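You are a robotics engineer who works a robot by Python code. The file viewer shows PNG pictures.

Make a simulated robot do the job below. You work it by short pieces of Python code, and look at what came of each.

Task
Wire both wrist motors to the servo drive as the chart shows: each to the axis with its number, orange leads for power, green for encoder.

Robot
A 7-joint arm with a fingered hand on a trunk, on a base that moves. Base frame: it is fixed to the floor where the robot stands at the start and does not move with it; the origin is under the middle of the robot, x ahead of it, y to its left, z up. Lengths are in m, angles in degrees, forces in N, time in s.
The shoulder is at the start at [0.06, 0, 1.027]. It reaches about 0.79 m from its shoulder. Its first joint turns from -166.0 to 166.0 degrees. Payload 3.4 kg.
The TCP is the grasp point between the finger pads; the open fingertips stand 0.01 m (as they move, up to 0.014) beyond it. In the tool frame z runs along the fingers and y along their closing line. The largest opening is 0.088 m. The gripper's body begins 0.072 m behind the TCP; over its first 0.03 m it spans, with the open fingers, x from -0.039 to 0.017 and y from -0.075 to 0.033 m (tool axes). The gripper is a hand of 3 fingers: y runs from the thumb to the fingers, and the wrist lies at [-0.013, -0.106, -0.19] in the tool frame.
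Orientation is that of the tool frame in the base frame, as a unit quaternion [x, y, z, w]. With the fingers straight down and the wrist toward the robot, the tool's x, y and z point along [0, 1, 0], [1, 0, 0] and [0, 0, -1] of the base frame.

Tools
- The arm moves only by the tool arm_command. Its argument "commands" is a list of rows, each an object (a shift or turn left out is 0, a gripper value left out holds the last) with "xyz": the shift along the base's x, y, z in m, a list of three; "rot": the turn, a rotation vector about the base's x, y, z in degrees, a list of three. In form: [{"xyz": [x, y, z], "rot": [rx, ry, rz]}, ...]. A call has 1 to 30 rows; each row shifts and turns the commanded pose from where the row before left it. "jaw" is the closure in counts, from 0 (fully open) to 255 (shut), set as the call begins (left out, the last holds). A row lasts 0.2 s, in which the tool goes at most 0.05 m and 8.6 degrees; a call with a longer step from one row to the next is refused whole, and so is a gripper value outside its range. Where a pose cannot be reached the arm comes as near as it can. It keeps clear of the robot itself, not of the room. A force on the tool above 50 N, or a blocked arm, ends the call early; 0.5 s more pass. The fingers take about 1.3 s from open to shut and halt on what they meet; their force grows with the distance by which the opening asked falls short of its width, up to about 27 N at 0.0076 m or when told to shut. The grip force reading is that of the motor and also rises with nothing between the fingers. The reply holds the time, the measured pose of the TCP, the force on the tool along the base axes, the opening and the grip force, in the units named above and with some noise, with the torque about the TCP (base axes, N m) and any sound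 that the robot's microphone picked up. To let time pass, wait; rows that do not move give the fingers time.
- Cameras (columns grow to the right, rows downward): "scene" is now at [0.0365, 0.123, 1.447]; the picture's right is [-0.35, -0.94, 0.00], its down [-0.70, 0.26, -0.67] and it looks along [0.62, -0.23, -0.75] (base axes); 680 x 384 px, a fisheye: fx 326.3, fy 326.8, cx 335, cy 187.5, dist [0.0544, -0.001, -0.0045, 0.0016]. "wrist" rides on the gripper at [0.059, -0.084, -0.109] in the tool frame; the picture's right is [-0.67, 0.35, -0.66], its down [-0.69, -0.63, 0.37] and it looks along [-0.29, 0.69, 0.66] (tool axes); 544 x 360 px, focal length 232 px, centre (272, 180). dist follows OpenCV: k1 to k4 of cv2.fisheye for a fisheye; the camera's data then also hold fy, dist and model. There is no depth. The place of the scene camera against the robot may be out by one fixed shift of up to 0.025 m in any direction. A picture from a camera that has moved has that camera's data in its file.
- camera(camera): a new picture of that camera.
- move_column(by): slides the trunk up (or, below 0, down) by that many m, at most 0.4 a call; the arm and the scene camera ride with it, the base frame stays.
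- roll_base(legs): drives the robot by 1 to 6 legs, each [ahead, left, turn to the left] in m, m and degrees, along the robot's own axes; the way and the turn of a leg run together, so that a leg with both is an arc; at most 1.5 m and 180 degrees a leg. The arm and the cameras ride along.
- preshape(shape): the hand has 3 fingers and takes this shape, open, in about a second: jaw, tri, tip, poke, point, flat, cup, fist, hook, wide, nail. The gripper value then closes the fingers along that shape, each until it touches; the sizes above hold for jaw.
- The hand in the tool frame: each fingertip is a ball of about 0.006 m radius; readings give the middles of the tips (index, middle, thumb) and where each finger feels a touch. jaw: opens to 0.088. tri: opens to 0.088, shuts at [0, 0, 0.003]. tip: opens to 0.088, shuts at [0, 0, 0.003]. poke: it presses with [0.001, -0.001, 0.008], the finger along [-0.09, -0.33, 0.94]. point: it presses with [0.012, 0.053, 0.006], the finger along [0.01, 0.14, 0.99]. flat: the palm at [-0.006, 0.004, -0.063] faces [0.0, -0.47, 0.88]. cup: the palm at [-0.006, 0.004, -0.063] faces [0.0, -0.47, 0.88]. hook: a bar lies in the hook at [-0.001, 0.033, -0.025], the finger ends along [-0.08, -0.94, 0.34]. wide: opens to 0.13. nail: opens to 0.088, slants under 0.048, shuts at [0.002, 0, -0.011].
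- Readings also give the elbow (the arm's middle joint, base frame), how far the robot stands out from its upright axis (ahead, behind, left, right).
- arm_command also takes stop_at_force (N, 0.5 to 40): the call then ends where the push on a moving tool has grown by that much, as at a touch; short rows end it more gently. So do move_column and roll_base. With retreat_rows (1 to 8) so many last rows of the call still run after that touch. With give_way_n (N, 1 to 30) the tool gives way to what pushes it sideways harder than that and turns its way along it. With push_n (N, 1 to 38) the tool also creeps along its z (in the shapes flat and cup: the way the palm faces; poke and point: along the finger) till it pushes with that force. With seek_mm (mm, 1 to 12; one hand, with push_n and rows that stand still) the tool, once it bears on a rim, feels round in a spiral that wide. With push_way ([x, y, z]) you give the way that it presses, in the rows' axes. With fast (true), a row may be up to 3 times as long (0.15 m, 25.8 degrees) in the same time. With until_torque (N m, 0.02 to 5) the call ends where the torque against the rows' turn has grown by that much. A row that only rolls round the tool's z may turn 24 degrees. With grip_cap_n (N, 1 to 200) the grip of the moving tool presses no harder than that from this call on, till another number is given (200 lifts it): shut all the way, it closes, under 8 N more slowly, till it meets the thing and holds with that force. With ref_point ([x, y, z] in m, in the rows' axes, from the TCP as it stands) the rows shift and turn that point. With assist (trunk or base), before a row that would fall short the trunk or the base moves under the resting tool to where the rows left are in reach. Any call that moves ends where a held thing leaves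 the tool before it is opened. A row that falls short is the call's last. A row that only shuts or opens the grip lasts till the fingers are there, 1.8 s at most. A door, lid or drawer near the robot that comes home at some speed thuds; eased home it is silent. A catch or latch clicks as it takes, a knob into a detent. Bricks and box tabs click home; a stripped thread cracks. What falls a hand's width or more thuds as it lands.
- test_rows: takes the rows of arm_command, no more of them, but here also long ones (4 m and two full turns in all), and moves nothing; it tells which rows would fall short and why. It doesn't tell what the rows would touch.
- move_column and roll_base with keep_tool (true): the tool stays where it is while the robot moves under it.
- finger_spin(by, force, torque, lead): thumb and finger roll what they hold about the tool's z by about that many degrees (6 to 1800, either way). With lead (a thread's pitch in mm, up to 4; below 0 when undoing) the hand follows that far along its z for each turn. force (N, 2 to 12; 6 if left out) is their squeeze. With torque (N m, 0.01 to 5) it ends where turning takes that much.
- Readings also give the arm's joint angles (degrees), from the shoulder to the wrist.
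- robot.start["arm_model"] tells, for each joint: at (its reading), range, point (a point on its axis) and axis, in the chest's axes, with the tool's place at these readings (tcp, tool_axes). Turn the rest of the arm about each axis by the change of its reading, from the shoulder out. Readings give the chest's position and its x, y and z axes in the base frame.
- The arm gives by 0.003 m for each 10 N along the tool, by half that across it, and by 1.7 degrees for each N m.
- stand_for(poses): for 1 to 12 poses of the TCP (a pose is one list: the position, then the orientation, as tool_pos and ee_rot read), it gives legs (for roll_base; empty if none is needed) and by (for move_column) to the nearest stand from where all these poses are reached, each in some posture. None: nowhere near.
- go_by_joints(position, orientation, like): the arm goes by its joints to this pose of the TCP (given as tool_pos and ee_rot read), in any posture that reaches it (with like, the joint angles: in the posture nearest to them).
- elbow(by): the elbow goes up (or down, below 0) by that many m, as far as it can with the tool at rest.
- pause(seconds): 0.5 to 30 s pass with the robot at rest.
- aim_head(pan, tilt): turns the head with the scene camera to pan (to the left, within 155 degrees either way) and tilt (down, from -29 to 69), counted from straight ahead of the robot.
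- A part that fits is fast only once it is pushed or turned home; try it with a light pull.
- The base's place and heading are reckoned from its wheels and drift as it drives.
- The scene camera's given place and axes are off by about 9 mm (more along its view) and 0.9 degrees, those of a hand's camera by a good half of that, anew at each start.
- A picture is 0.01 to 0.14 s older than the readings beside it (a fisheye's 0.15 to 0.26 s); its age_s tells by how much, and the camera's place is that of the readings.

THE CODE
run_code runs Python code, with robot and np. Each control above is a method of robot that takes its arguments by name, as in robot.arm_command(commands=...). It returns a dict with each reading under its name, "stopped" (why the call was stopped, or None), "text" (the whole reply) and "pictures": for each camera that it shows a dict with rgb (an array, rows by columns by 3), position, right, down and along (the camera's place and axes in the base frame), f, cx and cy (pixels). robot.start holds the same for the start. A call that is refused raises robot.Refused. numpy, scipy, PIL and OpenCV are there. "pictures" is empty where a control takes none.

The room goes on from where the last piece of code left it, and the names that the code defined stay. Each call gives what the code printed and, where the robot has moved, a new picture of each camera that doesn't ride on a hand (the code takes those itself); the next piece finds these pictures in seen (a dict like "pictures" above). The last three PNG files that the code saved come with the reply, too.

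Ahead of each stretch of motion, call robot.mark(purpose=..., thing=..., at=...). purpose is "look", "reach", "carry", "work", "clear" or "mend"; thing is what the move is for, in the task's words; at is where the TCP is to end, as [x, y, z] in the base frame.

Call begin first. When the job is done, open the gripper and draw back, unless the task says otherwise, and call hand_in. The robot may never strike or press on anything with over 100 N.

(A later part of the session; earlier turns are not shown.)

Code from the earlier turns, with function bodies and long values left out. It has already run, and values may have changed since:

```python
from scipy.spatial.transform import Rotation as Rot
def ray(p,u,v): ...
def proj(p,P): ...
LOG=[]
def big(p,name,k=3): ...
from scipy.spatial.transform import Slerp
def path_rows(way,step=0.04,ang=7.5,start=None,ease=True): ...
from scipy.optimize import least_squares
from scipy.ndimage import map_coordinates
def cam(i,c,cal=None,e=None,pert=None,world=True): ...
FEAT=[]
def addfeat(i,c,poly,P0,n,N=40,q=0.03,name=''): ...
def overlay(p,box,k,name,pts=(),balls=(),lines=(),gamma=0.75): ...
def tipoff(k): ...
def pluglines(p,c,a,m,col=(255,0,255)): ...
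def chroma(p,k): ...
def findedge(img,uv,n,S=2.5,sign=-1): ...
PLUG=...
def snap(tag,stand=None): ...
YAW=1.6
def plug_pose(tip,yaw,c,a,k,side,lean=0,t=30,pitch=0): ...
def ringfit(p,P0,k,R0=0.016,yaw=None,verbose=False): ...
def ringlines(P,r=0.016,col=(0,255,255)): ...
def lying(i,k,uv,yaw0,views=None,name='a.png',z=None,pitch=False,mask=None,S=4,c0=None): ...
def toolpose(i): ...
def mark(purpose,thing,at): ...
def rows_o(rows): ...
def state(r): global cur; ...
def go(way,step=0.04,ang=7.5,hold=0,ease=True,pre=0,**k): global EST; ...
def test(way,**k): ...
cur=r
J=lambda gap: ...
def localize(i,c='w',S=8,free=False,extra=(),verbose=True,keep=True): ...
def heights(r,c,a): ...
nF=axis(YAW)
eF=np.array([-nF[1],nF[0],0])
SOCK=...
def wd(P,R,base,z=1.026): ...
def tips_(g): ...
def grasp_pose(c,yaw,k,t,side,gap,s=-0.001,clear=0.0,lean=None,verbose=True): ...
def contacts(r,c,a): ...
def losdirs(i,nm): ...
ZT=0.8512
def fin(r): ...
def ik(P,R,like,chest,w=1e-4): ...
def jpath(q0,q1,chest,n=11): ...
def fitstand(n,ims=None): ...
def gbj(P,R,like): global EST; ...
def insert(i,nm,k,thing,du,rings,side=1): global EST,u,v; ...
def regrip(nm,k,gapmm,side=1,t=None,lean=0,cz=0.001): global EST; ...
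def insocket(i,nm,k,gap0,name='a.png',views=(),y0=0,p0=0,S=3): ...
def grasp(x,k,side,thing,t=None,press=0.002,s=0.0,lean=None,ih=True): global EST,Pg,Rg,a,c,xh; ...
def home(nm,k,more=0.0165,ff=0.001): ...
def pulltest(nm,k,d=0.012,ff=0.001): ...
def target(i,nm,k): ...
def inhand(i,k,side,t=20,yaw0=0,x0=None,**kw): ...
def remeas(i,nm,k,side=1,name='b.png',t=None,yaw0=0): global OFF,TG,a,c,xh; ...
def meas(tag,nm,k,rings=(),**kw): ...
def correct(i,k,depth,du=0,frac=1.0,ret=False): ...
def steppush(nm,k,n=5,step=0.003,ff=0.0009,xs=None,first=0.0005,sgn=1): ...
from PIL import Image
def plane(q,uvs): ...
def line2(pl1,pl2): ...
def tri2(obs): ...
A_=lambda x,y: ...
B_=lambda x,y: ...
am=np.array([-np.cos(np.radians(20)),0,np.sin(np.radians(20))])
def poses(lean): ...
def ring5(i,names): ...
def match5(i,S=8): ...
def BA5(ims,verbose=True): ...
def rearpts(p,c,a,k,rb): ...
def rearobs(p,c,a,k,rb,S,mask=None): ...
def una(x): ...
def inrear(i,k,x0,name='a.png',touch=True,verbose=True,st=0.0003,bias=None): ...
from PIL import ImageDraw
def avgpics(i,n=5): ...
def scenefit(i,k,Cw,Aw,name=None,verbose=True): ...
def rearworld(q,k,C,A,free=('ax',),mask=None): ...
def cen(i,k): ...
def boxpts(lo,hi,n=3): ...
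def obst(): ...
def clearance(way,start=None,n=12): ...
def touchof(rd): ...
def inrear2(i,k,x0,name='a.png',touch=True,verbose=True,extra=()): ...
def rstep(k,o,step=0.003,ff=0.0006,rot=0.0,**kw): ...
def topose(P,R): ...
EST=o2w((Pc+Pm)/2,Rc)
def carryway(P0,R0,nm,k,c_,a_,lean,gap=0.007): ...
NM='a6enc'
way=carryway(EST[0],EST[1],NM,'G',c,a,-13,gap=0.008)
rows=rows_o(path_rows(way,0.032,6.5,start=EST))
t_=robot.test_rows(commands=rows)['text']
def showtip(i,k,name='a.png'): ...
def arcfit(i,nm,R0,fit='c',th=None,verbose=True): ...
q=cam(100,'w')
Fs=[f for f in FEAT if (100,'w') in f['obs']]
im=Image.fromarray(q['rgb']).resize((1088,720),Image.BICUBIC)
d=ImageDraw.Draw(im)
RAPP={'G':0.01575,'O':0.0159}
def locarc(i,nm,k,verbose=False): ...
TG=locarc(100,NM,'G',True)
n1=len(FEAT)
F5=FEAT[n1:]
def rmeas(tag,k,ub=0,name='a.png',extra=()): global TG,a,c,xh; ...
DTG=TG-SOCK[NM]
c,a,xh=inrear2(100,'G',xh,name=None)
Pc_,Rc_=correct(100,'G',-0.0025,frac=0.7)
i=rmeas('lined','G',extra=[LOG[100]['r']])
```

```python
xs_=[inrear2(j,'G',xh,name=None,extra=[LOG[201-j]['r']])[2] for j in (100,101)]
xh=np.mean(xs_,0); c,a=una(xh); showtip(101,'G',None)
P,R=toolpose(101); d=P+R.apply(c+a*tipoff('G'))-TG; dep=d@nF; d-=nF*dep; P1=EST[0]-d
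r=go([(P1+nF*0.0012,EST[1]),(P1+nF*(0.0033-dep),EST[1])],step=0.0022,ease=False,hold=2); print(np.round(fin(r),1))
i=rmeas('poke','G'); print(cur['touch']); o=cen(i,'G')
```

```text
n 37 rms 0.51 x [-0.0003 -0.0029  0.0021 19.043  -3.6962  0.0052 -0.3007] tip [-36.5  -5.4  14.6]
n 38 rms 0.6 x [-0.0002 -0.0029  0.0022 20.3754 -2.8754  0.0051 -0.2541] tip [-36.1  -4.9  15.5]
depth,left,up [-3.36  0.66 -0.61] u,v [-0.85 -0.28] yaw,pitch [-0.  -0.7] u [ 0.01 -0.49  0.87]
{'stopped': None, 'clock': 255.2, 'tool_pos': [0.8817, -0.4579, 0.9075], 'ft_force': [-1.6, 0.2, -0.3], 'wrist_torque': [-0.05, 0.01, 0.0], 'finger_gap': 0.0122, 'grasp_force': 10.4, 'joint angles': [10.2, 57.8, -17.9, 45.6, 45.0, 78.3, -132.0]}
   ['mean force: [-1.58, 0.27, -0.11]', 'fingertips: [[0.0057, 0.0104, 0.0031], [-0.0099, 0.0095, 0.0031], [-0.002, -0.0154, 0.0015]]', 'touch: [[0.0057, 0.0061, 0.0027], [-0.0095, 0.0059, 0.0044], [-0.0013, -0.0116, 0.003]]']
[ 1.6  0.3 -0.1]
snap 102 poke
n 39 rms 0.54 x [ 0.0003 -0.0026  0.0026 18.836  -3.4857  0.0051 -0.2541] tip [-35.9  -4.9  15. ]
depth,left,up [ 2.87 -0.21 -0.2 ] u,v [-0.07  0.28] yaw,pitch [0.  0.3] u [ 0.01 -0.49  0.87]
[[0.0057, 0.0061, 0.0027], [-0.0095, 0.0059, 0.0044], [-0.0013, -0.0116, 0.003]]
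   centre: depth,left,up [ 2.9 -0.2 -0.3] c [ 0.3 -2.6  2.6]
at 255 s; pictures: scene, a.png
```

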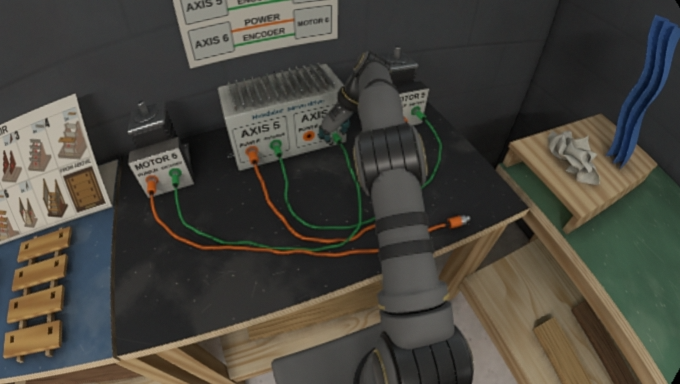

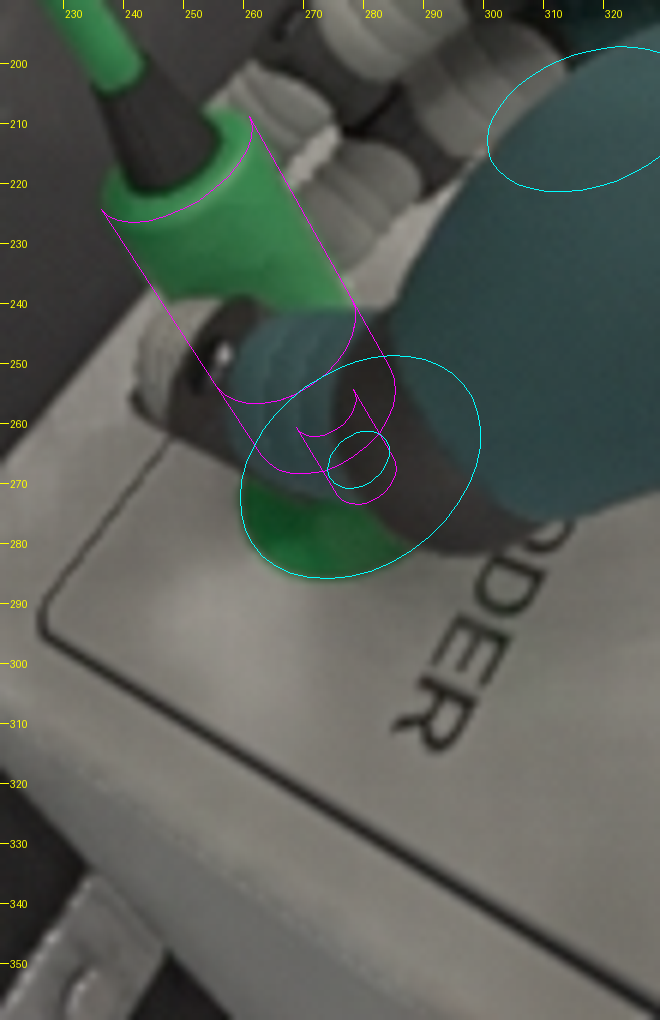

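```python
def pushhome(k,o,nmax=4):
    o,f,sn,i=rstep(k,o,step=0.0045,ff=0.0002,rot=1.2,jaw=255,grip_cap_n=18)
    for it in range(nmax):
        if sn or f[0]>15 or abs(o[1])>0.002 or cur['fingertips'][0][0]>0.009 or o[0]<0.004: break
        o,f,sn,i=rstep(k,o,ff=0.0005,rot=0.6 if it==0 else 0)
    return o,f,sn,i
o,f,sn,i=pushhome('G',o)
```

```text
{'stopped': None, 'clock': 256.4, 'tool_pos': [0.8857, -0.4589, 0.9079], 'ft_force': [-3.2, 0.0, -0.9], 'wrist_torque': [-0.01, -0.03, 0.0], 'finger_gap': 0.0106, 'grasp_force': 18.0, 'joint angles': [11.1, 60.7, -17.6, 40.3, 44.8, 80.8, -130.9]}
   ['mean force: [-3.69, -0.31, 0.76]', 'fingertips: [[0.0049, 0.0101, 0.0029], [-0.0086, 0.0089, 0.0032], [-0.0011, -0.0149, 0.0021]]', 'touch: [[0.0052, 0.0058, 0.0034], [-0.0076, 0.0065, 0.0047], [-0.0011, -0.0112, 0.0029]]']
F [ 3.7 -0.2  0.8]
snap 103 step
n 36 rms 0.5 x [ 0.0003 -0.0024  0.0028 17.4083 -5.1611  0.0052 -0.1309] tip [-36.1  -5.8  14.2]
depth,left,up [ 6.77 -0.63  0.61] u,v [0.85 0.24] yaw,pitch [-0.3  1.6] u [ 0.01 -0.5   0.86]
   centre: depth,left,up [ 6.8 -0.4 -0.4] c [ 0.3 -2.4  2.8]
{'stopped': None, 'clock': 257.3, 'tool_pos': [0.8871, -0.4578, 0.9088], 'ft_force': [-7.7, -0.9, -0.4], 'wrist_torque': [0.0, 0.03, -0.01], 'finger_gap': 0.0106, 'grasp_force': 18.0, 'joint angles': [11.5, 62.3, -17.4, 37.2, 44.7, 82.2, -130.5]}
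   ['mean force: [-7.43, -0.16, 0.32]', 'fingertips: [[0.0043, 0.0095, 0.0029], [-0.0086, 0.0089, 0.0032], [-0.0011, -0.0149, 0.0021]]', 'touch: [[0.0044, 0.0074, 0.0035], [-0.0077, 0.0061, 0.0045], [-0.0012, -0.0112, 0.0037]]']
F [7.4 0.1 0.3]
snap 104 step
n 39 rms 0.57 x [ 0.0012 -0.002   0.0025 19.4293 -4.3681  0.0051 -0.2142] tip [-34.8  -4.9  15.2]
depth,left,up [ 7.26  0.29 -0.54] u,v [-0.61  0.03] yaw,pitch [ 0.7 -0.6] u [ 0.01 -0.51  0.86]
   centre: depth,left,up [ 7.3 -0.2 -0.1] c [ 1.2 -2.   2.5]
{'stopped': None, 'clock': 258.2, 'tool_pos': [0.8894, -0.4581, 0.9092], 'ft_force': [-11.5, 0.8, -0.8], 'wrist_torque': [-0.02, 0.05, 0.04], 'finger_gap': 0.0102, 'grasp_force': 18.7, 'joint angles': [12.0, 63.9, -17.3, 34.1, 44.7, 83.5, -129.4]}
   ['mean force: [-10.46, 0.87, -0.31]', 'fingertips: [[0.0043, 0.0095, 0.0029], [-0.0109, 0.0093, 0.0028], [-0.0001, -0.0148, 0.0019]]', 'touch: [[0.0043, 0.0073, 0.0037], [-0.0091, 0.0052, 0.005], [-0.0015, -0.0108, 0.0033]]']
F [10.4  1.3 -0.3]
snap 105 step
n 37 rms 0.64 x [ 0.0016 -0.0019  0.0023 20.0605 -5.5412  0.0052 -0.1718] tip [-34.3  -5.6  15.4]
depth,left,up [ 8.59 -0.41 -0.12] u,v [0.11 0.41] yaw,pitch [-0.4 -1.2] u [ 0.01 -0.51  0.86]
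   centre: depth,left,up [ 8.6 -0.1  0.7] c [ 1.6 -1.9  2.3]
{'stopped': None, 'clock': 259.3, 'tool_pos': [0.8926, -0.4586, 0.908], 'ft_force': [-10.9, 1.4, -0.5], 'wrist_torque': [0.02, 0.03, -0.03], 'finger_gap': 0.0108, 'grasp_force': 18.0, 'joint angles': [12.7, 66.2, -17.2, 30.1, 44.8, 84.6, -128.2]}
   ['mean force: [-10.25, 2.02, -0.43]', 'fingertips: [[0.0069, 0.0092, 0.0027], [-0.0109, 0.0093, 0.0028], [-0.0006, -0.0141, 0.0025]]', 'touch: [[0.0073, 0.0063, 0.0035], [-0.0099, 0.0045, 0.0035], [-0.0012, -0.0113, 0.0027]]', 'heard: snap']
F [10.2  2.4 -0.4]
snap 106 step
n 38 rms 0.7 x [ 0.0022 -0.0023  0.0022 18.1131 -2.4836  0.0051 -0.3874] tip [-34.2  -4.   14.1]
depth,left,up [11.79  0.44  0.02] u,v [-0.21 -0.39] yaw,pitch [2.9 0.2] u [ 0.01 -0.51  0.86]
   centre: depth,left,up [11.9 -1.4 -0. ] c [ 2.2 -2.3  2.2]
at 259 s; pictures: scene, a.png
```

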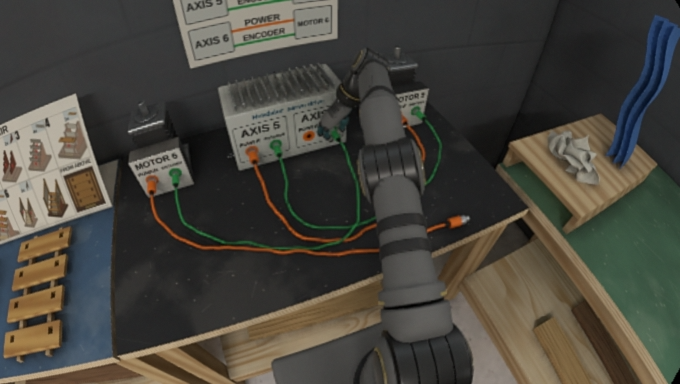

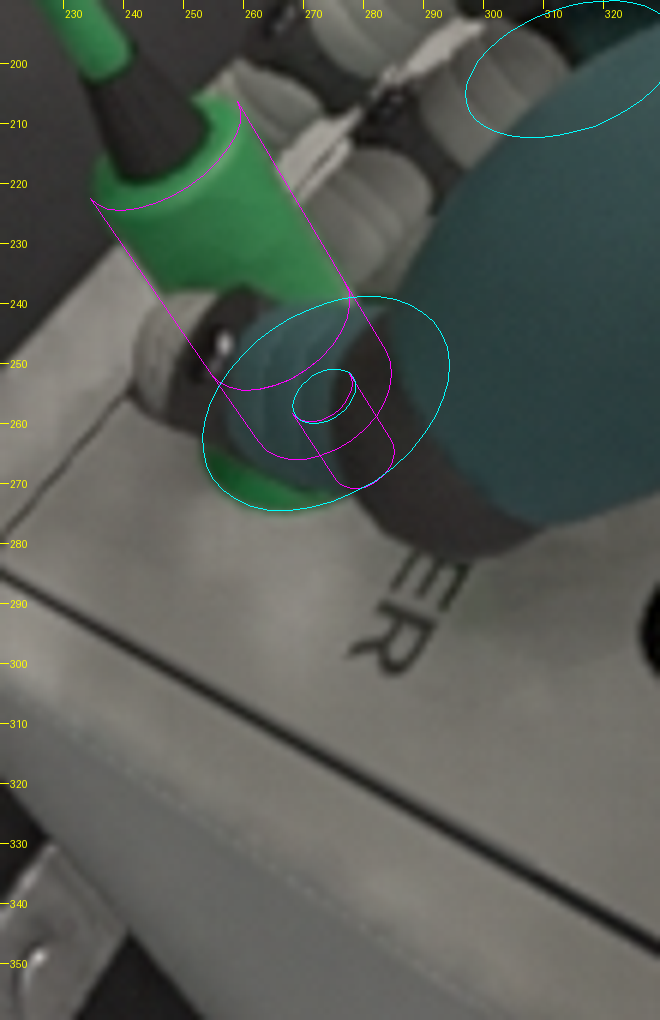

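```python
r=go([(EST[0]+nF*0.002+eF*0.0007,EST[1])],step=0.0025,ease=False,hold=2); print('F',np.round(fin(r),1)); i=rmeas('seat','G',name=None)
i=pulltest(NM,'G',d=0.0105,ff=0.0); rmeas(i,'G',name=None)
localize(i,'s'); xO1=lying((i,'s'),'O',(456,222),-93,name='a.png',S=3); big(cam(i,'s'),'c.png',2)
```

```text
{'stopped': None, 'clock': 260.0, 'tool_pos': [0.8934, -0.4593, 0.9083], 'ft_force': [-13.0, 1.2, -0.8], 'wrist_torque': [0.0, 0.02, -0.02], 'finger_gap': 0.0112, 'grasp_force': 17.9, 'joint angles': [13.0, 67.6, -17.2, 27.3, 44.7, 85.5, -127.2]}
   ['mean force: [-12.85, 1.29, -0.73]', 'fingertips: [[0.0064, 0.0095, 0.0025], [-0.0109, 0.0093, 0.0028], [-0.0006, -0.0141, 0.0025]]', 'touch: [[0.0053, 0.0065, 0.0031], [-0.0099, 0.0064, 0.0033], [-0.0007, -0.0111, 0.0025]]']
F [12.8  1.8 -0.7]
snap 107 seat
n 39 rms 0.58 x [ 0.0027 -0.002   0.0017 19.1531 -3.2939  0.0051 -0.3816] tip [-33.5  -4.2  14.3]
depth,left,up [12.33  0.33 -0.01] u,v [-0.18 -0.28] yaw,pitch [ 1.9 -0.8] u [ 0.01 -0.51  0.86]
{'stopped': None, 'clock': 261.5, 'tool_pos': [0.8901, -0.4595, 0.9068], 'ft_force': [6.9, -0.6, -0.5], 'wrist_torque': [0.0, -0.06, -0.1], 'finger_gap': 0.0109, 'grasp_force': 17.7, 'joint angles': [11.6, 62.0, -17.2, 37.8, 44.6, 81.7, -130.8]}
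   ['mean force: [6.58, -1.3, -0.26]', 'fingertips: [[0.0058, 0.0088, 0.0031], [-0.011, 0.0088, 0.0029], [-0.0037, -0.0148, 0.0031]]', 'touch: [[0.0054, 0.0061, 0.0013], [-0.0104, 0.0053, 0.0023], [-0.0037, -0.0119, 0.0031]]']
force in,left,up [-6.5 -1.5 -0.3]
snap 108 pull
n 39 rms 0.61 x [-0.001  -0.0028  0.0022 18.7681 -2.0226  0.005  -0.4866] tip [-37.3  -4.1  14.6]
depth,left,up [12.02  0.65 -0.07] u,v [-0.4  -0.52] yaw,pitch [ 3.1 -0.2] u [ 0.01 -0.52  0.86]
loc 108 s n 153 med 0.14 [0.8262 1.4505 0.3248] [ 0.0354 -0.0174  0.0258]
n 55 rms 0.48 sd [0.0003 0.0005 0.0005 0.9341 0.2966]
lying O [  0.5748  -0.6338   0.8622 -93.4151   0.0103]
at 261 s; pictures: scene, b.png, a.png, c.png
```

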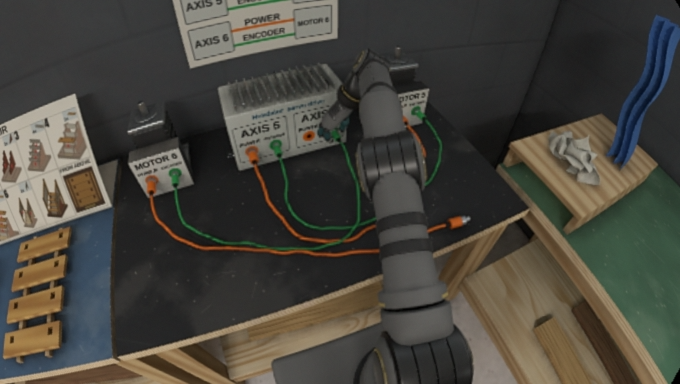

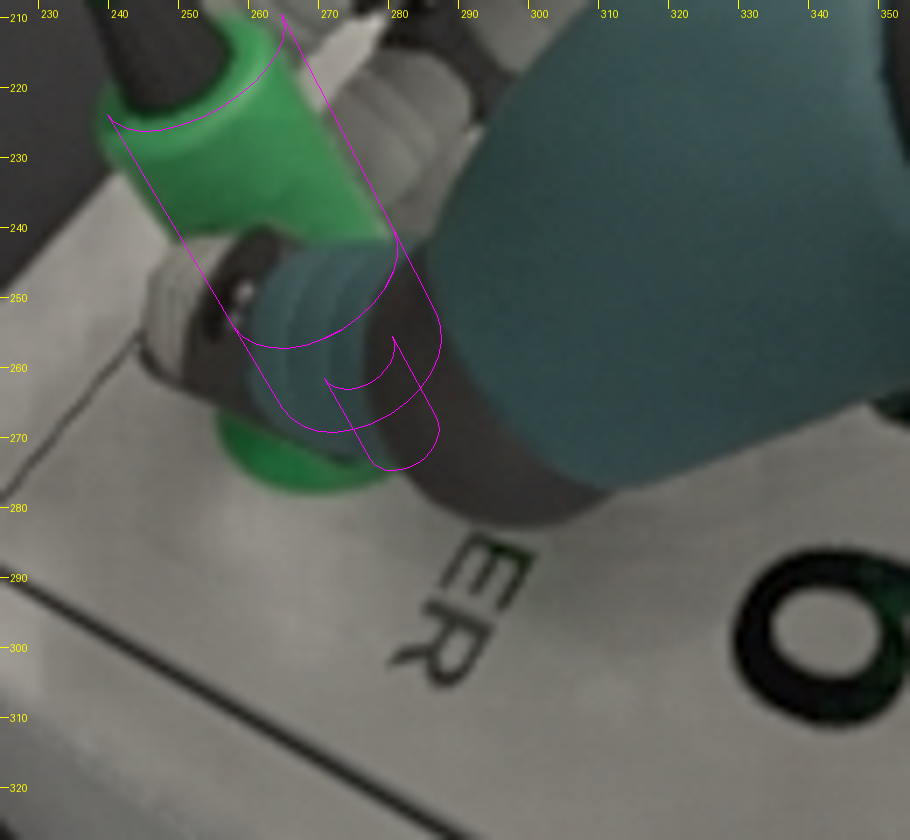

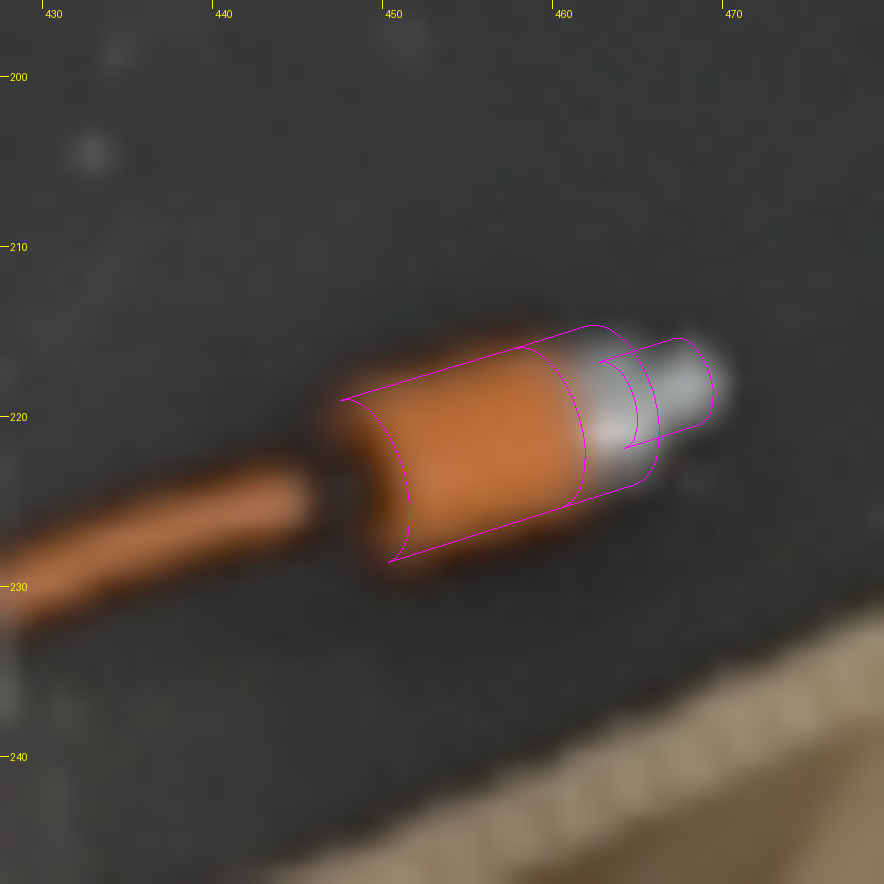

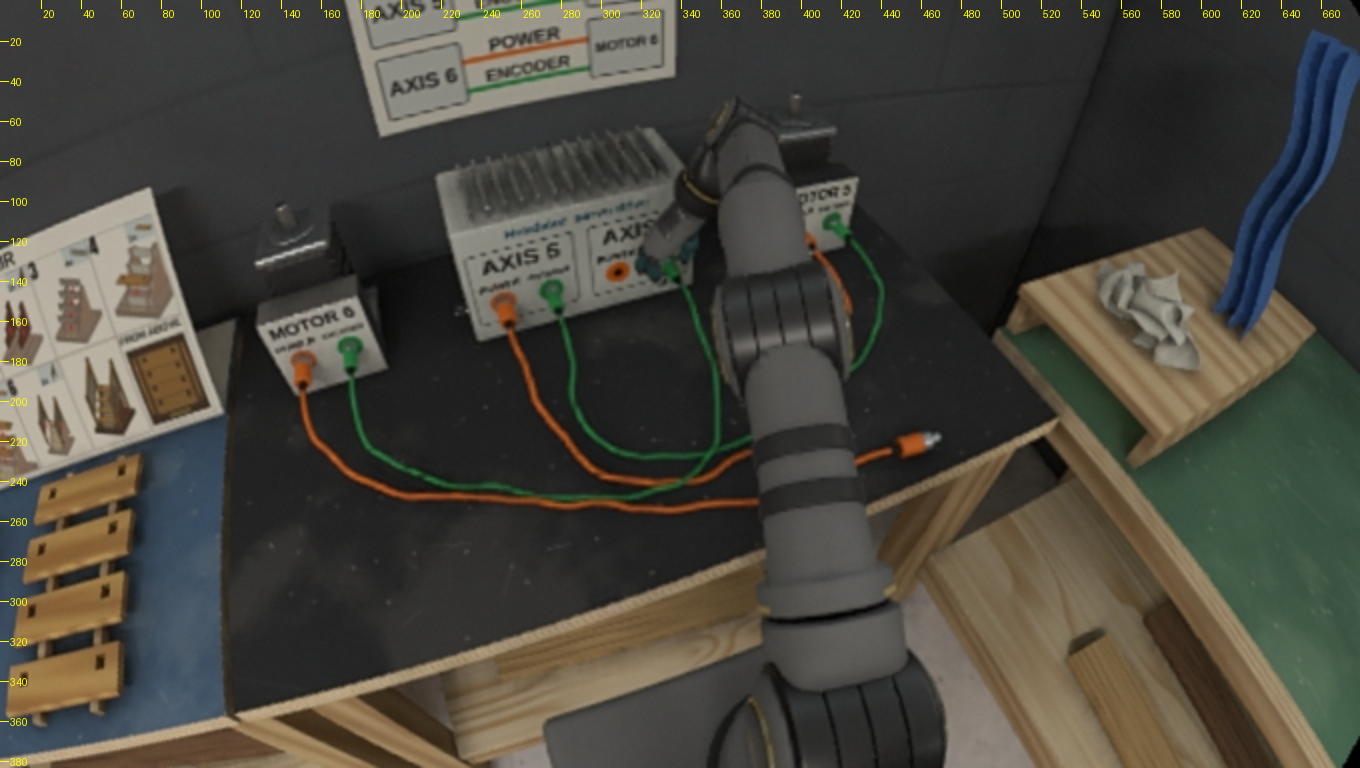

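```python
Pg,Rg,ln=grasp_pose(xO1[:3],xO1[3],'O',20,-1,0.032,s=0.002); print(wd(Pg,Rg,(0.259,-0.37)))
sl=Slerp([0,1],Rot.concatenate([EST[1],Rg]))
way=[(EST[0]+[-0.006,-0.002,0.018],EST[1]),(EST[0]+[-0.045,-0.02,0.042],sl(0.1)),(Pg+[0.06,0,0.075],sl(0.85)),(Pg+[0,0,0.03],Rg)]
clearance(way); test(way+[(Pg-[0,0,0.002],Rg)],step=0.04)
w_=carryway(Pg,Rg,'a6pow','O',np.array([0.001,-0.0007,0.001]),am,-4); Rz_=Rot.from_euler('z',2.5,degrees=True)*w_[-1][1]
print(wd(w_[-1][0]+nF*0.027,Rz_,(0.259,-0.37)))
rows=rows_o(path_rows(way+[(Pg,Rg)]+w_+[(w_[-1][0]+nF*0.027,Rz_)],0.049,8.4,start=EST,ease=False)); print(len(rows))
if len(rows)>30:
    m=[]; 
    for j in range(0,len(rows),2):
        rr=rows[j:j+2]; R_=Rot.identity()
        for r_ in rr: R_=Rot.from_rotvec(r_['rot'],degrees=True)*R_
        m.append(dict(xyz=np.sum([r_['xyz'] for r_ in rr],0).tolist(),rot=R_.as_rotvec(degrees=True).tolist()))
    rows=m
print(robot.test_rows(commands=rows)['text'][:400])
```

```text
lean 4.2 tip heights [ 8.2866 13.238   7.4   ] P [ 0.5751 -0.6341  0.8625]
0.24836295170103104
clearance mm [ 12  16  23  32  41  49  56  63  70  76  82  88  94 101 107 114 121 129 138 147 156 166 176 181 186 192 199 206 214 222 230 239 247 256 264 273 281 289 297
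 304]
16 every row is in reach
0.553370691476449
26
every row is in reach
fingertips at the last pose, as now bent (base frame): [[0.891, -0.39, 0.901], [0.907, -0.388, 0.907], [0.902, -0.413, 0.907]]
at 261 s; pictures: scene
```

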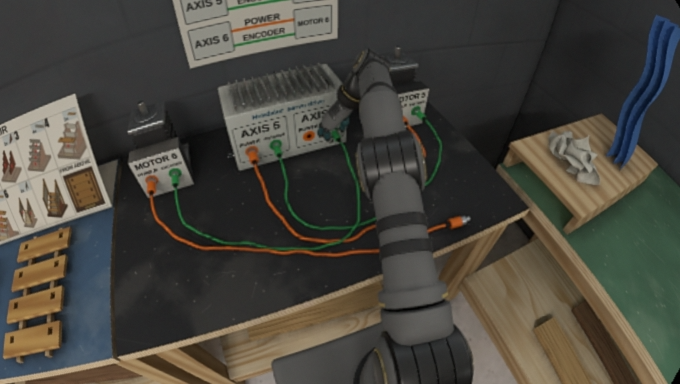

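```python
mark('clear','green lead in AXIS 6 encoder',way[0][0])
r=robot.arm_command(commands=[dict(xyz=[0,0,0])]*2,jaw=J(0.032),grip_cap_n=200); state(r)
mark('reach','orange lead of MOTOR 6, free plug',Pg)
r=go(way,step=0.04)
i=snap('preO1R'); localize(i); localize(i,'s')
xO2=lying(i,'O',None,xO1[3],c0=xO1[:3],name='a.png',S=6); dd=toolpose(i)[0]-EST[0]; print(dd,cur['elbow'])
big(cam(i,'w'),'b.png',2)
```

```text
{'stopped': None, 'clock': 264.3, 'tool_pos': [0.8902, -0.4594, 0.9063], 'ft_force': [-0.5, -0.7, -0.4], 'wrist_torque': [-0.04, -0.02, 0.02], 'finger_gap': 0.0321, 'grasp_force': 0.0, 'joint angles': [11.8, 62.7, -17.1, 36.4, 44.6, 82.1, -130.3]}
   ['mean force: [-0.07, -0.1, -0.02]', 'fingertips: [[0.005, 0.0215, 0.0026], [-0.0089, 0.0218, 0.0031], [0.0004, -0.0227, 0.0034]]']
{'stopped': None, 'clock': 268.7, 'tool_pos': [0.5768, -0.6314, 0.8932], 'ft_force': [0.0, 0.4, 0.4], 'wrist_torque': [-0.02, 0.02, 0.01], 'finger_gap': 0.0321, 'grasp_force': 0.0, 'joint angles': [23.2, -0.2, -32.6, 142.2, 98.7, 20.5, -150.1]}
   ['fingertips: [[0.005, 0.0215, 0.0026], [-0.0089, 0.0218, 0.0031], [0.0004, -0.0227, 0.0034]]']
snap 109 preO1R
loc 109 w n 33 med 0.1 [0.1645 0.3976 0.0807] [-0.0361  0.0059  0.0355]
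loc 109 s n 156 med 0.13 [0.7203 1.3631 0.0489] [0.0232 0.006  0.0313]
n 50 rms 0.69 sd [0.0003 0.0004 0.0003 0.4093 0.2863]
lying O [  0.5764  -0.6359   0.8618 -95.2043   0.0531]
[ 0.0008 -0.0001  0.0007] [0.3372, -0.3912, 1.2903]
at 269 s; pictures: scene, a.png, b.png
```

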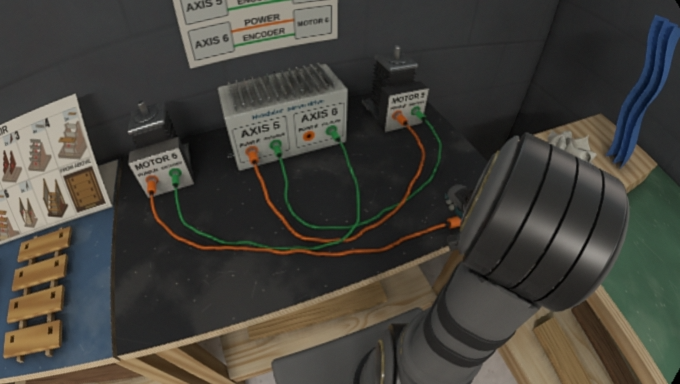

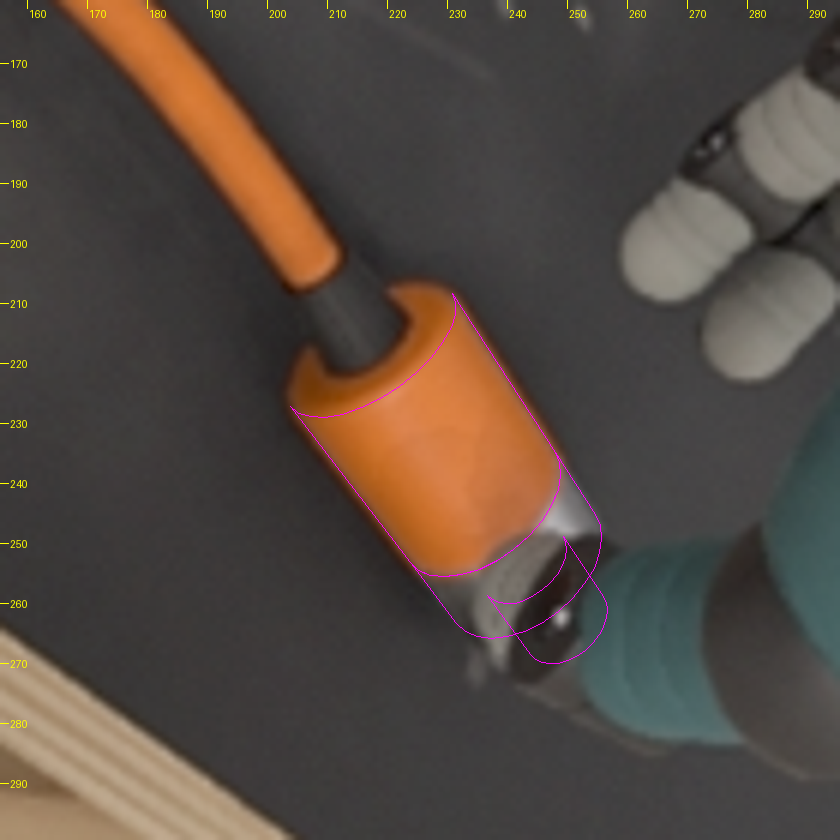

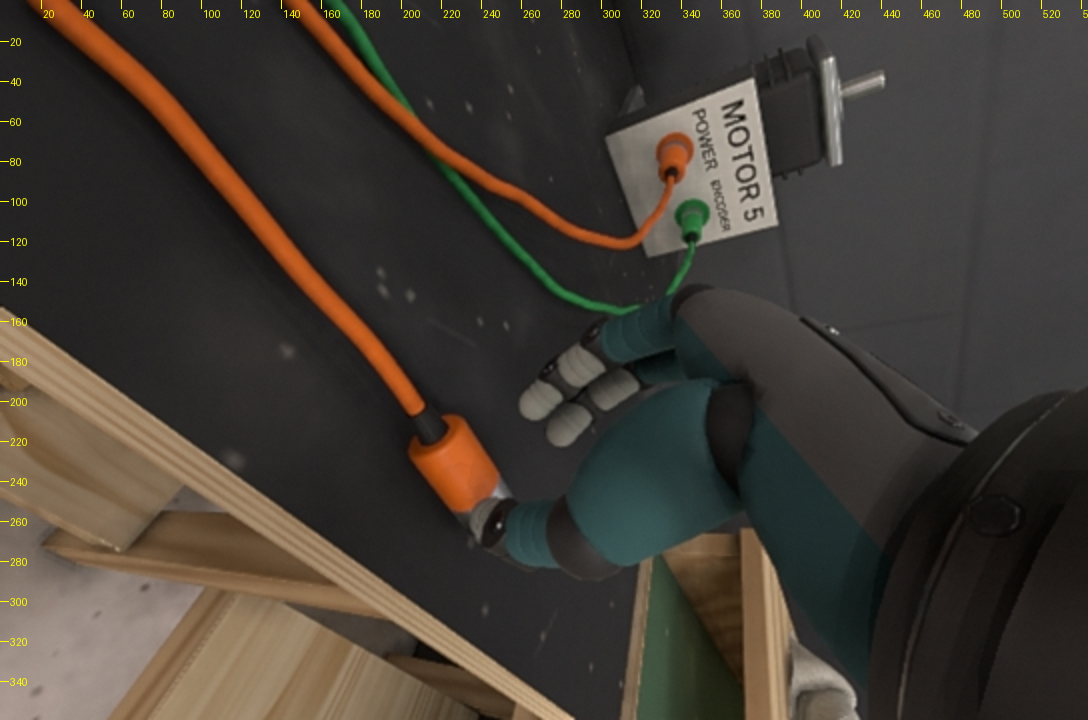

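```python
xO2[:2]-=dd[:2]*0.7
Pg,Rg,ln=grasp_pose(xO2[:3],xO2[3],'O',20,-1,0.032,s=0.002)
t_=robot.test_rows(commands=rows_o(path_rows([(Pg+[0,0,0.014],Rg),(Pg,Rg)],0.005,start=EST)))['text']; print(t_[:200]); assert 'every row' in t_
i=grasp(xO2,'O',-1,'orange lead of MOTOR 6, free plug',press=-0.0002,s=0.002,ih=False)
c,a,xh=inrear2(i,'O',np.array([0.0,-0.001,0.002,20,0])); heights(cur,c,a); contacts(cur,c,a)
P,R=toolpose(i); print('world c',P+R.apply(c),R.apply(a),np.degrees(np.arctan2(*R.apply(a)[1::-1])))
```

```text
lean 4.2 tip heights [ 8.2866 13.238   7.4   ] P [ 0.5762 -0.6362  0.8625]
every row is in reach
fingertips at the last pose, as now bent (base frame): [[0.599, -0.632, 0.859], [0.599, -0.645, 0.864], [0.555, -0.633, 0.857]]
lean 4.2 tip heights [ 8.294  13.2454  7.4   ] P [ 0.5762 -0.6362  0.8625]
{'stopped': None, 'clock': 270.7, 'tool_pos': [0.5776, -0.6334, 0.8629], 'ft_force': [-0.3, 0.5, 0.2], 'wrist_torque': [0.0, 0.01, 0.02], 'finger_gap': 0.0321, 'grasp_force': 0.2, 'joint angles': [22.7, 7.5, -32.6, 142.8, 117.9, 24.5, -165.8]}
   ['fingertips: [[0.005, 0.0215, 0.0026], [-0.0089, 0.0218, 0.0031], [0.0004, -0.0227, 0.0034]]', 'touch: [-, -, [0.0029, -0.0258, 0.0096]]']
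{'stopped': None, 'clock': 272.5, 'tool_pos': [0.578, -0.6336, 0.8626], 'ft_force': [1.1, -0.1, 1.0], 'wrist_torque': [-0.03, -0.02, -0.01], 'finger_gap': 0.016, 'grasp_force': 11.7, 'joint angles': [22.7, 7.6, -32.6, 142.7, 118.1, 24.6, -165.9]}
   ['mean force: [0.0, 0.0, 0.7]', 'fingertips: [[0.0062, 0.0127, 0.0029], [-0.0089, 0.0144, 0.003], [0.0003, -0.0144, 0.0025]]', 'touch: [[0.0051, 0.0098, 0.0021], [-0.0089, 0.0098, 0.0027], [-0.0004, -0.0126, 0.0019]]']
snap 110 grip
tool [ 0.578  -0.6366  0.8629] planned [ 0.5762 -0.6362  0.8625]
n 42 rms 0.76 x [ 0.0011 -0.0009 -0.0003 20.1988 -1.8869  0.0051 -0.2255] tip [-34.8  -2.2  12.9]
tips above axis (mm) [-4.7  0.4 -2.3] along [-4.1 10.   2.2]
contacts above axis (mm) [-3.6  0.7 -1.5] along [-3.2 10.1  2.6] side [ 10.6  11.  -11.6]
world c [ 0.5772 -0.6354  0.8628] [-0.1236 -0.9923 -0.0038] -97.0984284418668
at 273 s; pictures: scene, a.png
```

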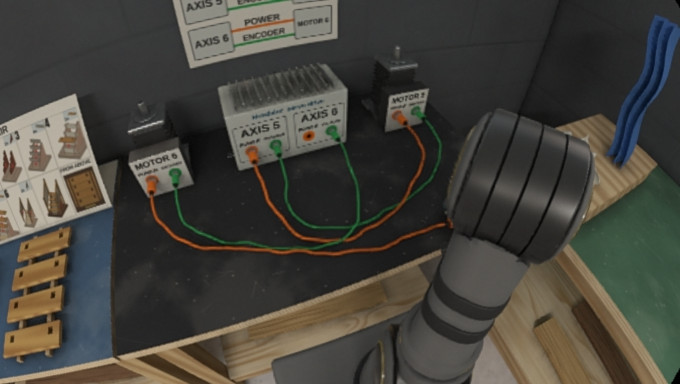

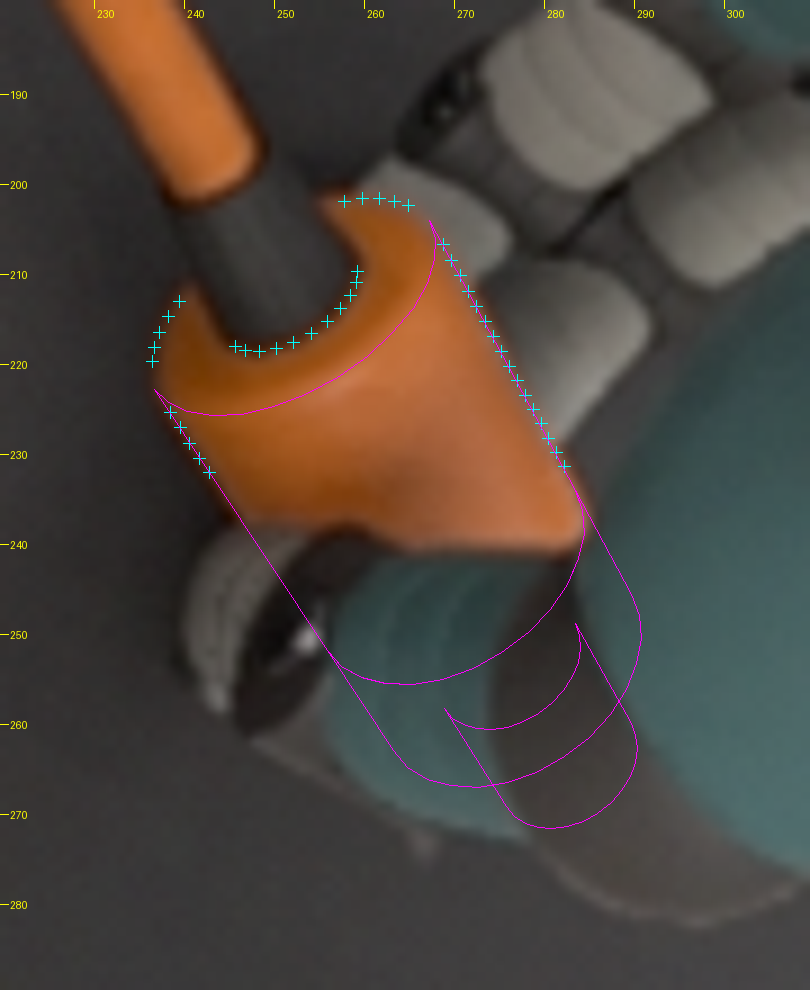

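```python
NM='a6pow'; DTG=np.zeros(3)
Pn,Rn=plug_pose(SOCK[NM]-nF*0.008,YAW,c,a,'O',-1,lean=-4,t=20); sl=Slerp([0,1],Rot.concatenate([EST[1],Rn]))
way=[(EST[0]+[0.004,0.001,0.026],sl(0.0)),(np.array([0.66,-0.575,0.925]),sl(0.3)),(np.array([0.76,-0.47,0.935]),sl(0.72)),(Pn-nF*0.028+[0,-0.003,0.006],sl(0.97)),(Pn,Rn)]
rows=rows_o(path_rows(way,0.032,6.5,start=EST)); t_=robot.test_rows(commands=rows)['text']; print(len(rows),t_[:200]); assert 'every row' in t_
mark('carry','orange lead to AXIS 6 power',way[-1][0])
r=go(way,step=0.032,ang=6.5,hold=1,jaw=255,grip_cap_n=12)
i=rmeas('nearA6P','O'); print(cur.get('touch')); heights(cur,c,a); localize(i); big(cam(i,'w'),'b.png',2); arcfit(i,NM,RAPP['O'])
```

```text
18 every row is in reach
fingertips at the last pose, as now bent (base frame): [[0.864, -0.387, 0.9], [0.878, -0.385, 0.905], [0.871, -0.414, 0.905]]
{'stopped': None, 'clock': 277.4, 'tool_pos': [0.8696, -0.3981, 0.905], 'ft_force': [-0.7, 0.9, -0.3], 'wrist_torque': [-0.01, -0.06, -0.02], 'finger_gap': 0.015, 'grasp_force': 12.3, 'joint angles': [7.7, 50.5, -13.7, 61.0, 51.3, 72.4, -134.4]}
   ['fingertips: [[0.0062, 0.0127, 0.0029], [-0.0105, 0.013, 0.0033], [0.0014, -0.0161, 0.0029]]', 'touch: [[0.0056, 0.0086, 0.001], [-0.0095, 0.0088, 0.0038], [-0.0008, -0.0119, 0.0025]]']
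snap 111 nearA6P
n 42 rms 0.61 x [ 0.0008 -0.0014 -0.0006 20.4084 -2.9451  0.005  -0.2664] tip [-35.1  -3.3  12.7]
depth,left,up [-7.52 -1.24 -0.06] u,v [0.74 0.99] yaw,pitch [-1.1 -0.2] u [ 0.02 -0.64  0.77]
[[0.0056, 0.0086, 0.001], [-0.0095, 0.0088, 0.0038], [-0.0008, -0.0119, 0.0025]]
tips above axis (mm) [-5.2  0.3 -3.5] along [-4.5 11.2  1.5]
loc 111 w n 17 med 0.49 [-1.5787 -2.1236 -0.1622] [-0.0539  0.0357 -0.0087]
111 a6pow left,up,R mm [ 0.12  0.06 15.9 ] n 33 rms 0.12
at 278 s; pictures: scene, a.png, b.png
```

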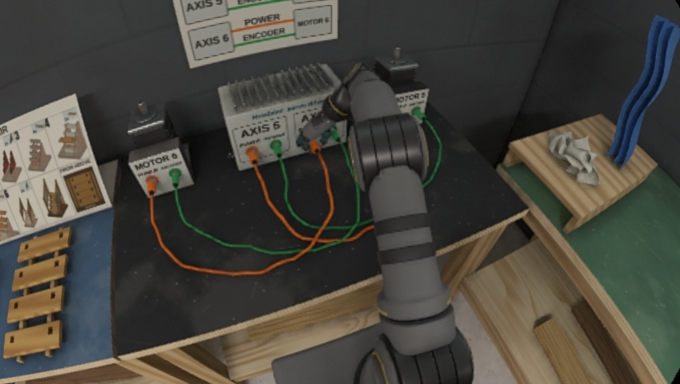

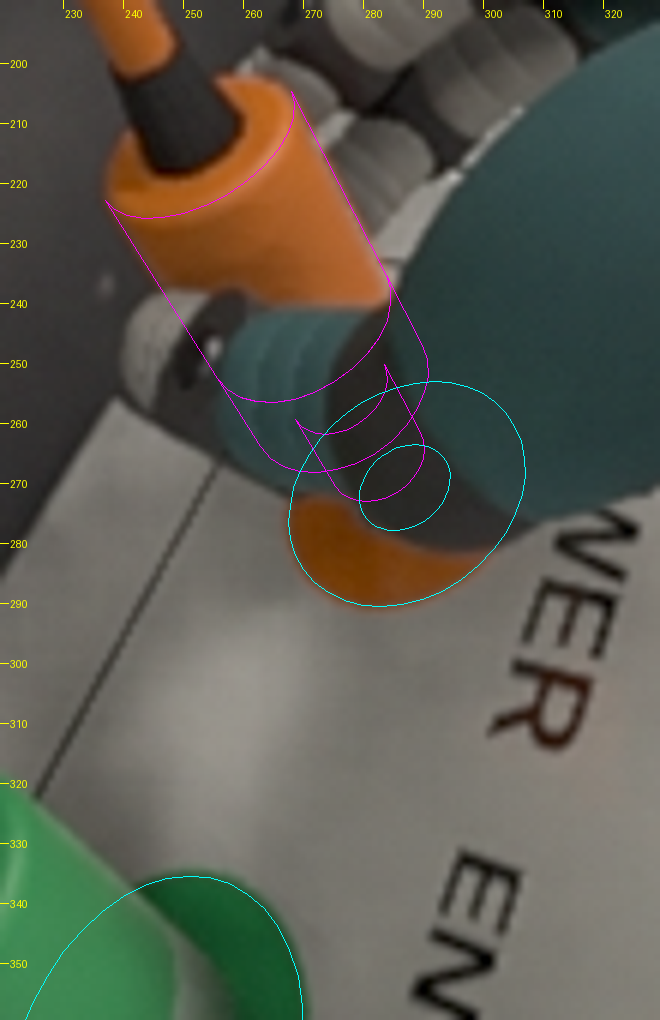

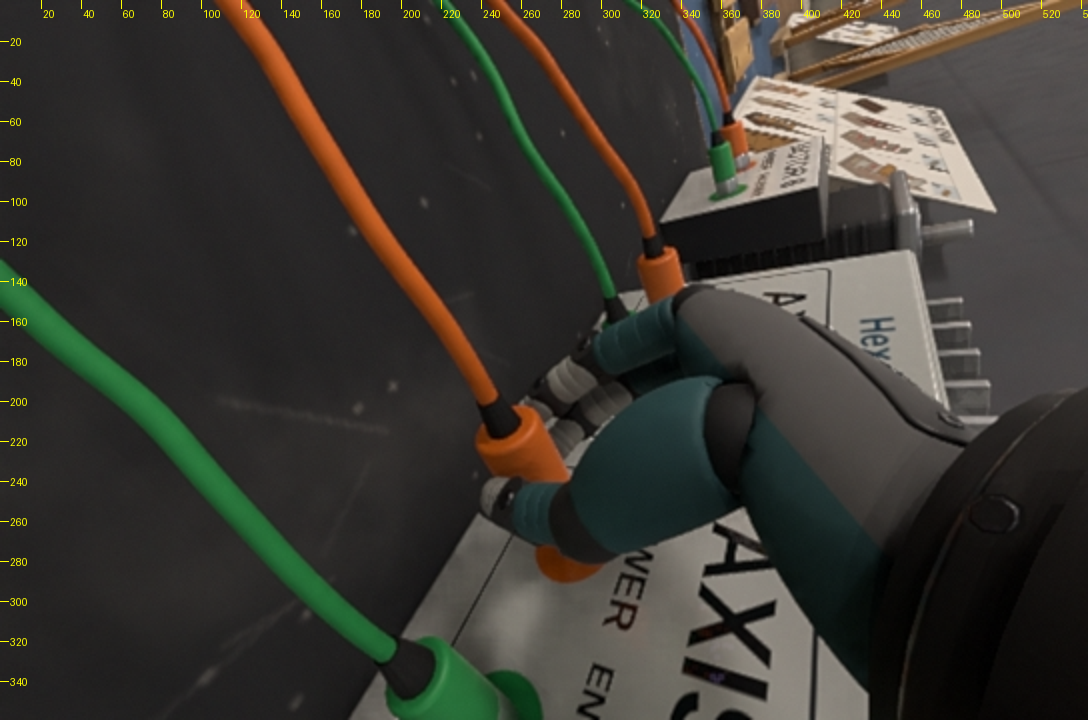

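```python
i=111; ex=[]
for nm,k,w_ in (('a6pow','O',6),('a6enc','G',4)):
    uv=proj(cam(i,'w'),arcfit(i,nm,RAPP[k]))[0]; ex+=[(SOCK[nm],uv)]*w_
localize(i,extra=ex,S=3); print([(proj(cam(i,'w'),P)[0]-uv).round(2) for P,uv in (ex[0],ex[-1])])
o_,d_=ray(cam(i,'w'),*ex[0][1]); TG=o_+d_*((SOCK[NM]-o_)@d_); DTG=TG-SOCK[NM]; print(DTG*1000)
n1=len(FEAT); addfeat(i,'w',[(285,357),(292,295),(325,280),(375,258),(425,357)],SOCK[NM],-nF,N=40,name='a6p'); addfeat(i,'w',[(105,190),(200,185),(205,225),(170,300),(130,260)],np.array([0,0,ZT]),[0,0,1],N=4,q=0.2,name='bench6'); F5=F5+FEAT[n1:]
c,a,xh=inrear2(i,'O',xh,name=None); showtip(i,'O',None)
Pc_,Rc_=correct(i,'O',-0.0025,frac=0.7)
mark('work','orange plug into AXIS 6 power',Pc_+nF*0.015)
r=go([(Pc_-nF*0.002,Rc_),(Pc_,Rc_)],step=0.004,ease=False,hold=1)
i=rmeas('lined','O',extra=[LOG[111]['r']]); print(cur['touch']); arcfit(i,NM,RAPP['O']); arcfit(i,'a6enc',RAPP['G'])
```

```text
111 a6pow left,up,R mm [ 0.12  0.06 15.9 ] n 33 rms 0.12
111 a6enc left,up,R mm [ 0.3   0.05 15.75] n 24 rms 0.18
loc 111 w n 26 med 0.36 [-1.7063 -2.0659 -0.3227] [-0.056   0.0423 -0.0177]
[array([-0.01, -0.04]), array([-0.13,  0.23])]
[ 0.0202 -0.0215  0.0107]
n 42 rms 0.61 x [ 0.0008 -0.0014 -0.0006 20.4411 -2.8835  0.005  -0.2644] tip [-35.1  -3.3  12.8]
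depth,left,up [-7.6  -1.36 -0.1 ] u,v [0.8  1.11] yaw,pitch [-1.  -0.2] u [ 0.02 -0.64  0.77]
{'stopped': None, 'clock': 278.4, 'tool_pos': [0.875, -0.398, 0.9041], 'ft_force': [0.8, 0.7, -0.1], 'wrist_torque': [-0.01, 0.01, -0.01], 'finger_gap': 0.0155, 'grasp_force': 12.1, 'joint angles': [7.9, 52.0, -13.5, 58.1, 50.9, 73.6, -134.0]}
   ['fingertips: [[0.0059, 0.0119, 0.0028], [-0.009, 0.0133, 0.0028], [-0.0002, -0.0156, 0.002]]', 'touch: [[0.0042, 0.0097, 0.0019], [-0.0086, 0.0094, 0.0025], [-0.0003, -0.0122, 0.0018]]']
snap 112 lined
n 44 rms 0.65 x [ 0.0009 -0.0013 -0.0006 20.0707 -2.23    0.0051 -0.29  ] tip [-35.1  -2.7  12.6]
depth,left,up [-3.2   0.09  0.1 ] u,v [ 0.02 -0.14] yaw,pitch [0.5 0.1] u [ 0.02 -0.64  0.76]
[[0.0042, 0.0097, 0.0019], [-0.0086, 0.0094, 0.0025], [-0.0003, -0.0122, 0.0018]]
112 a6pow left,up,R mm [-0.04  0.02 15.9 ] n 27 rms 0.09
112 a6enc left,up,R mm [ 0.21 -0.02 15.75] n 25 rms 0.13
at 278 s; pictures: scene, a.png
```

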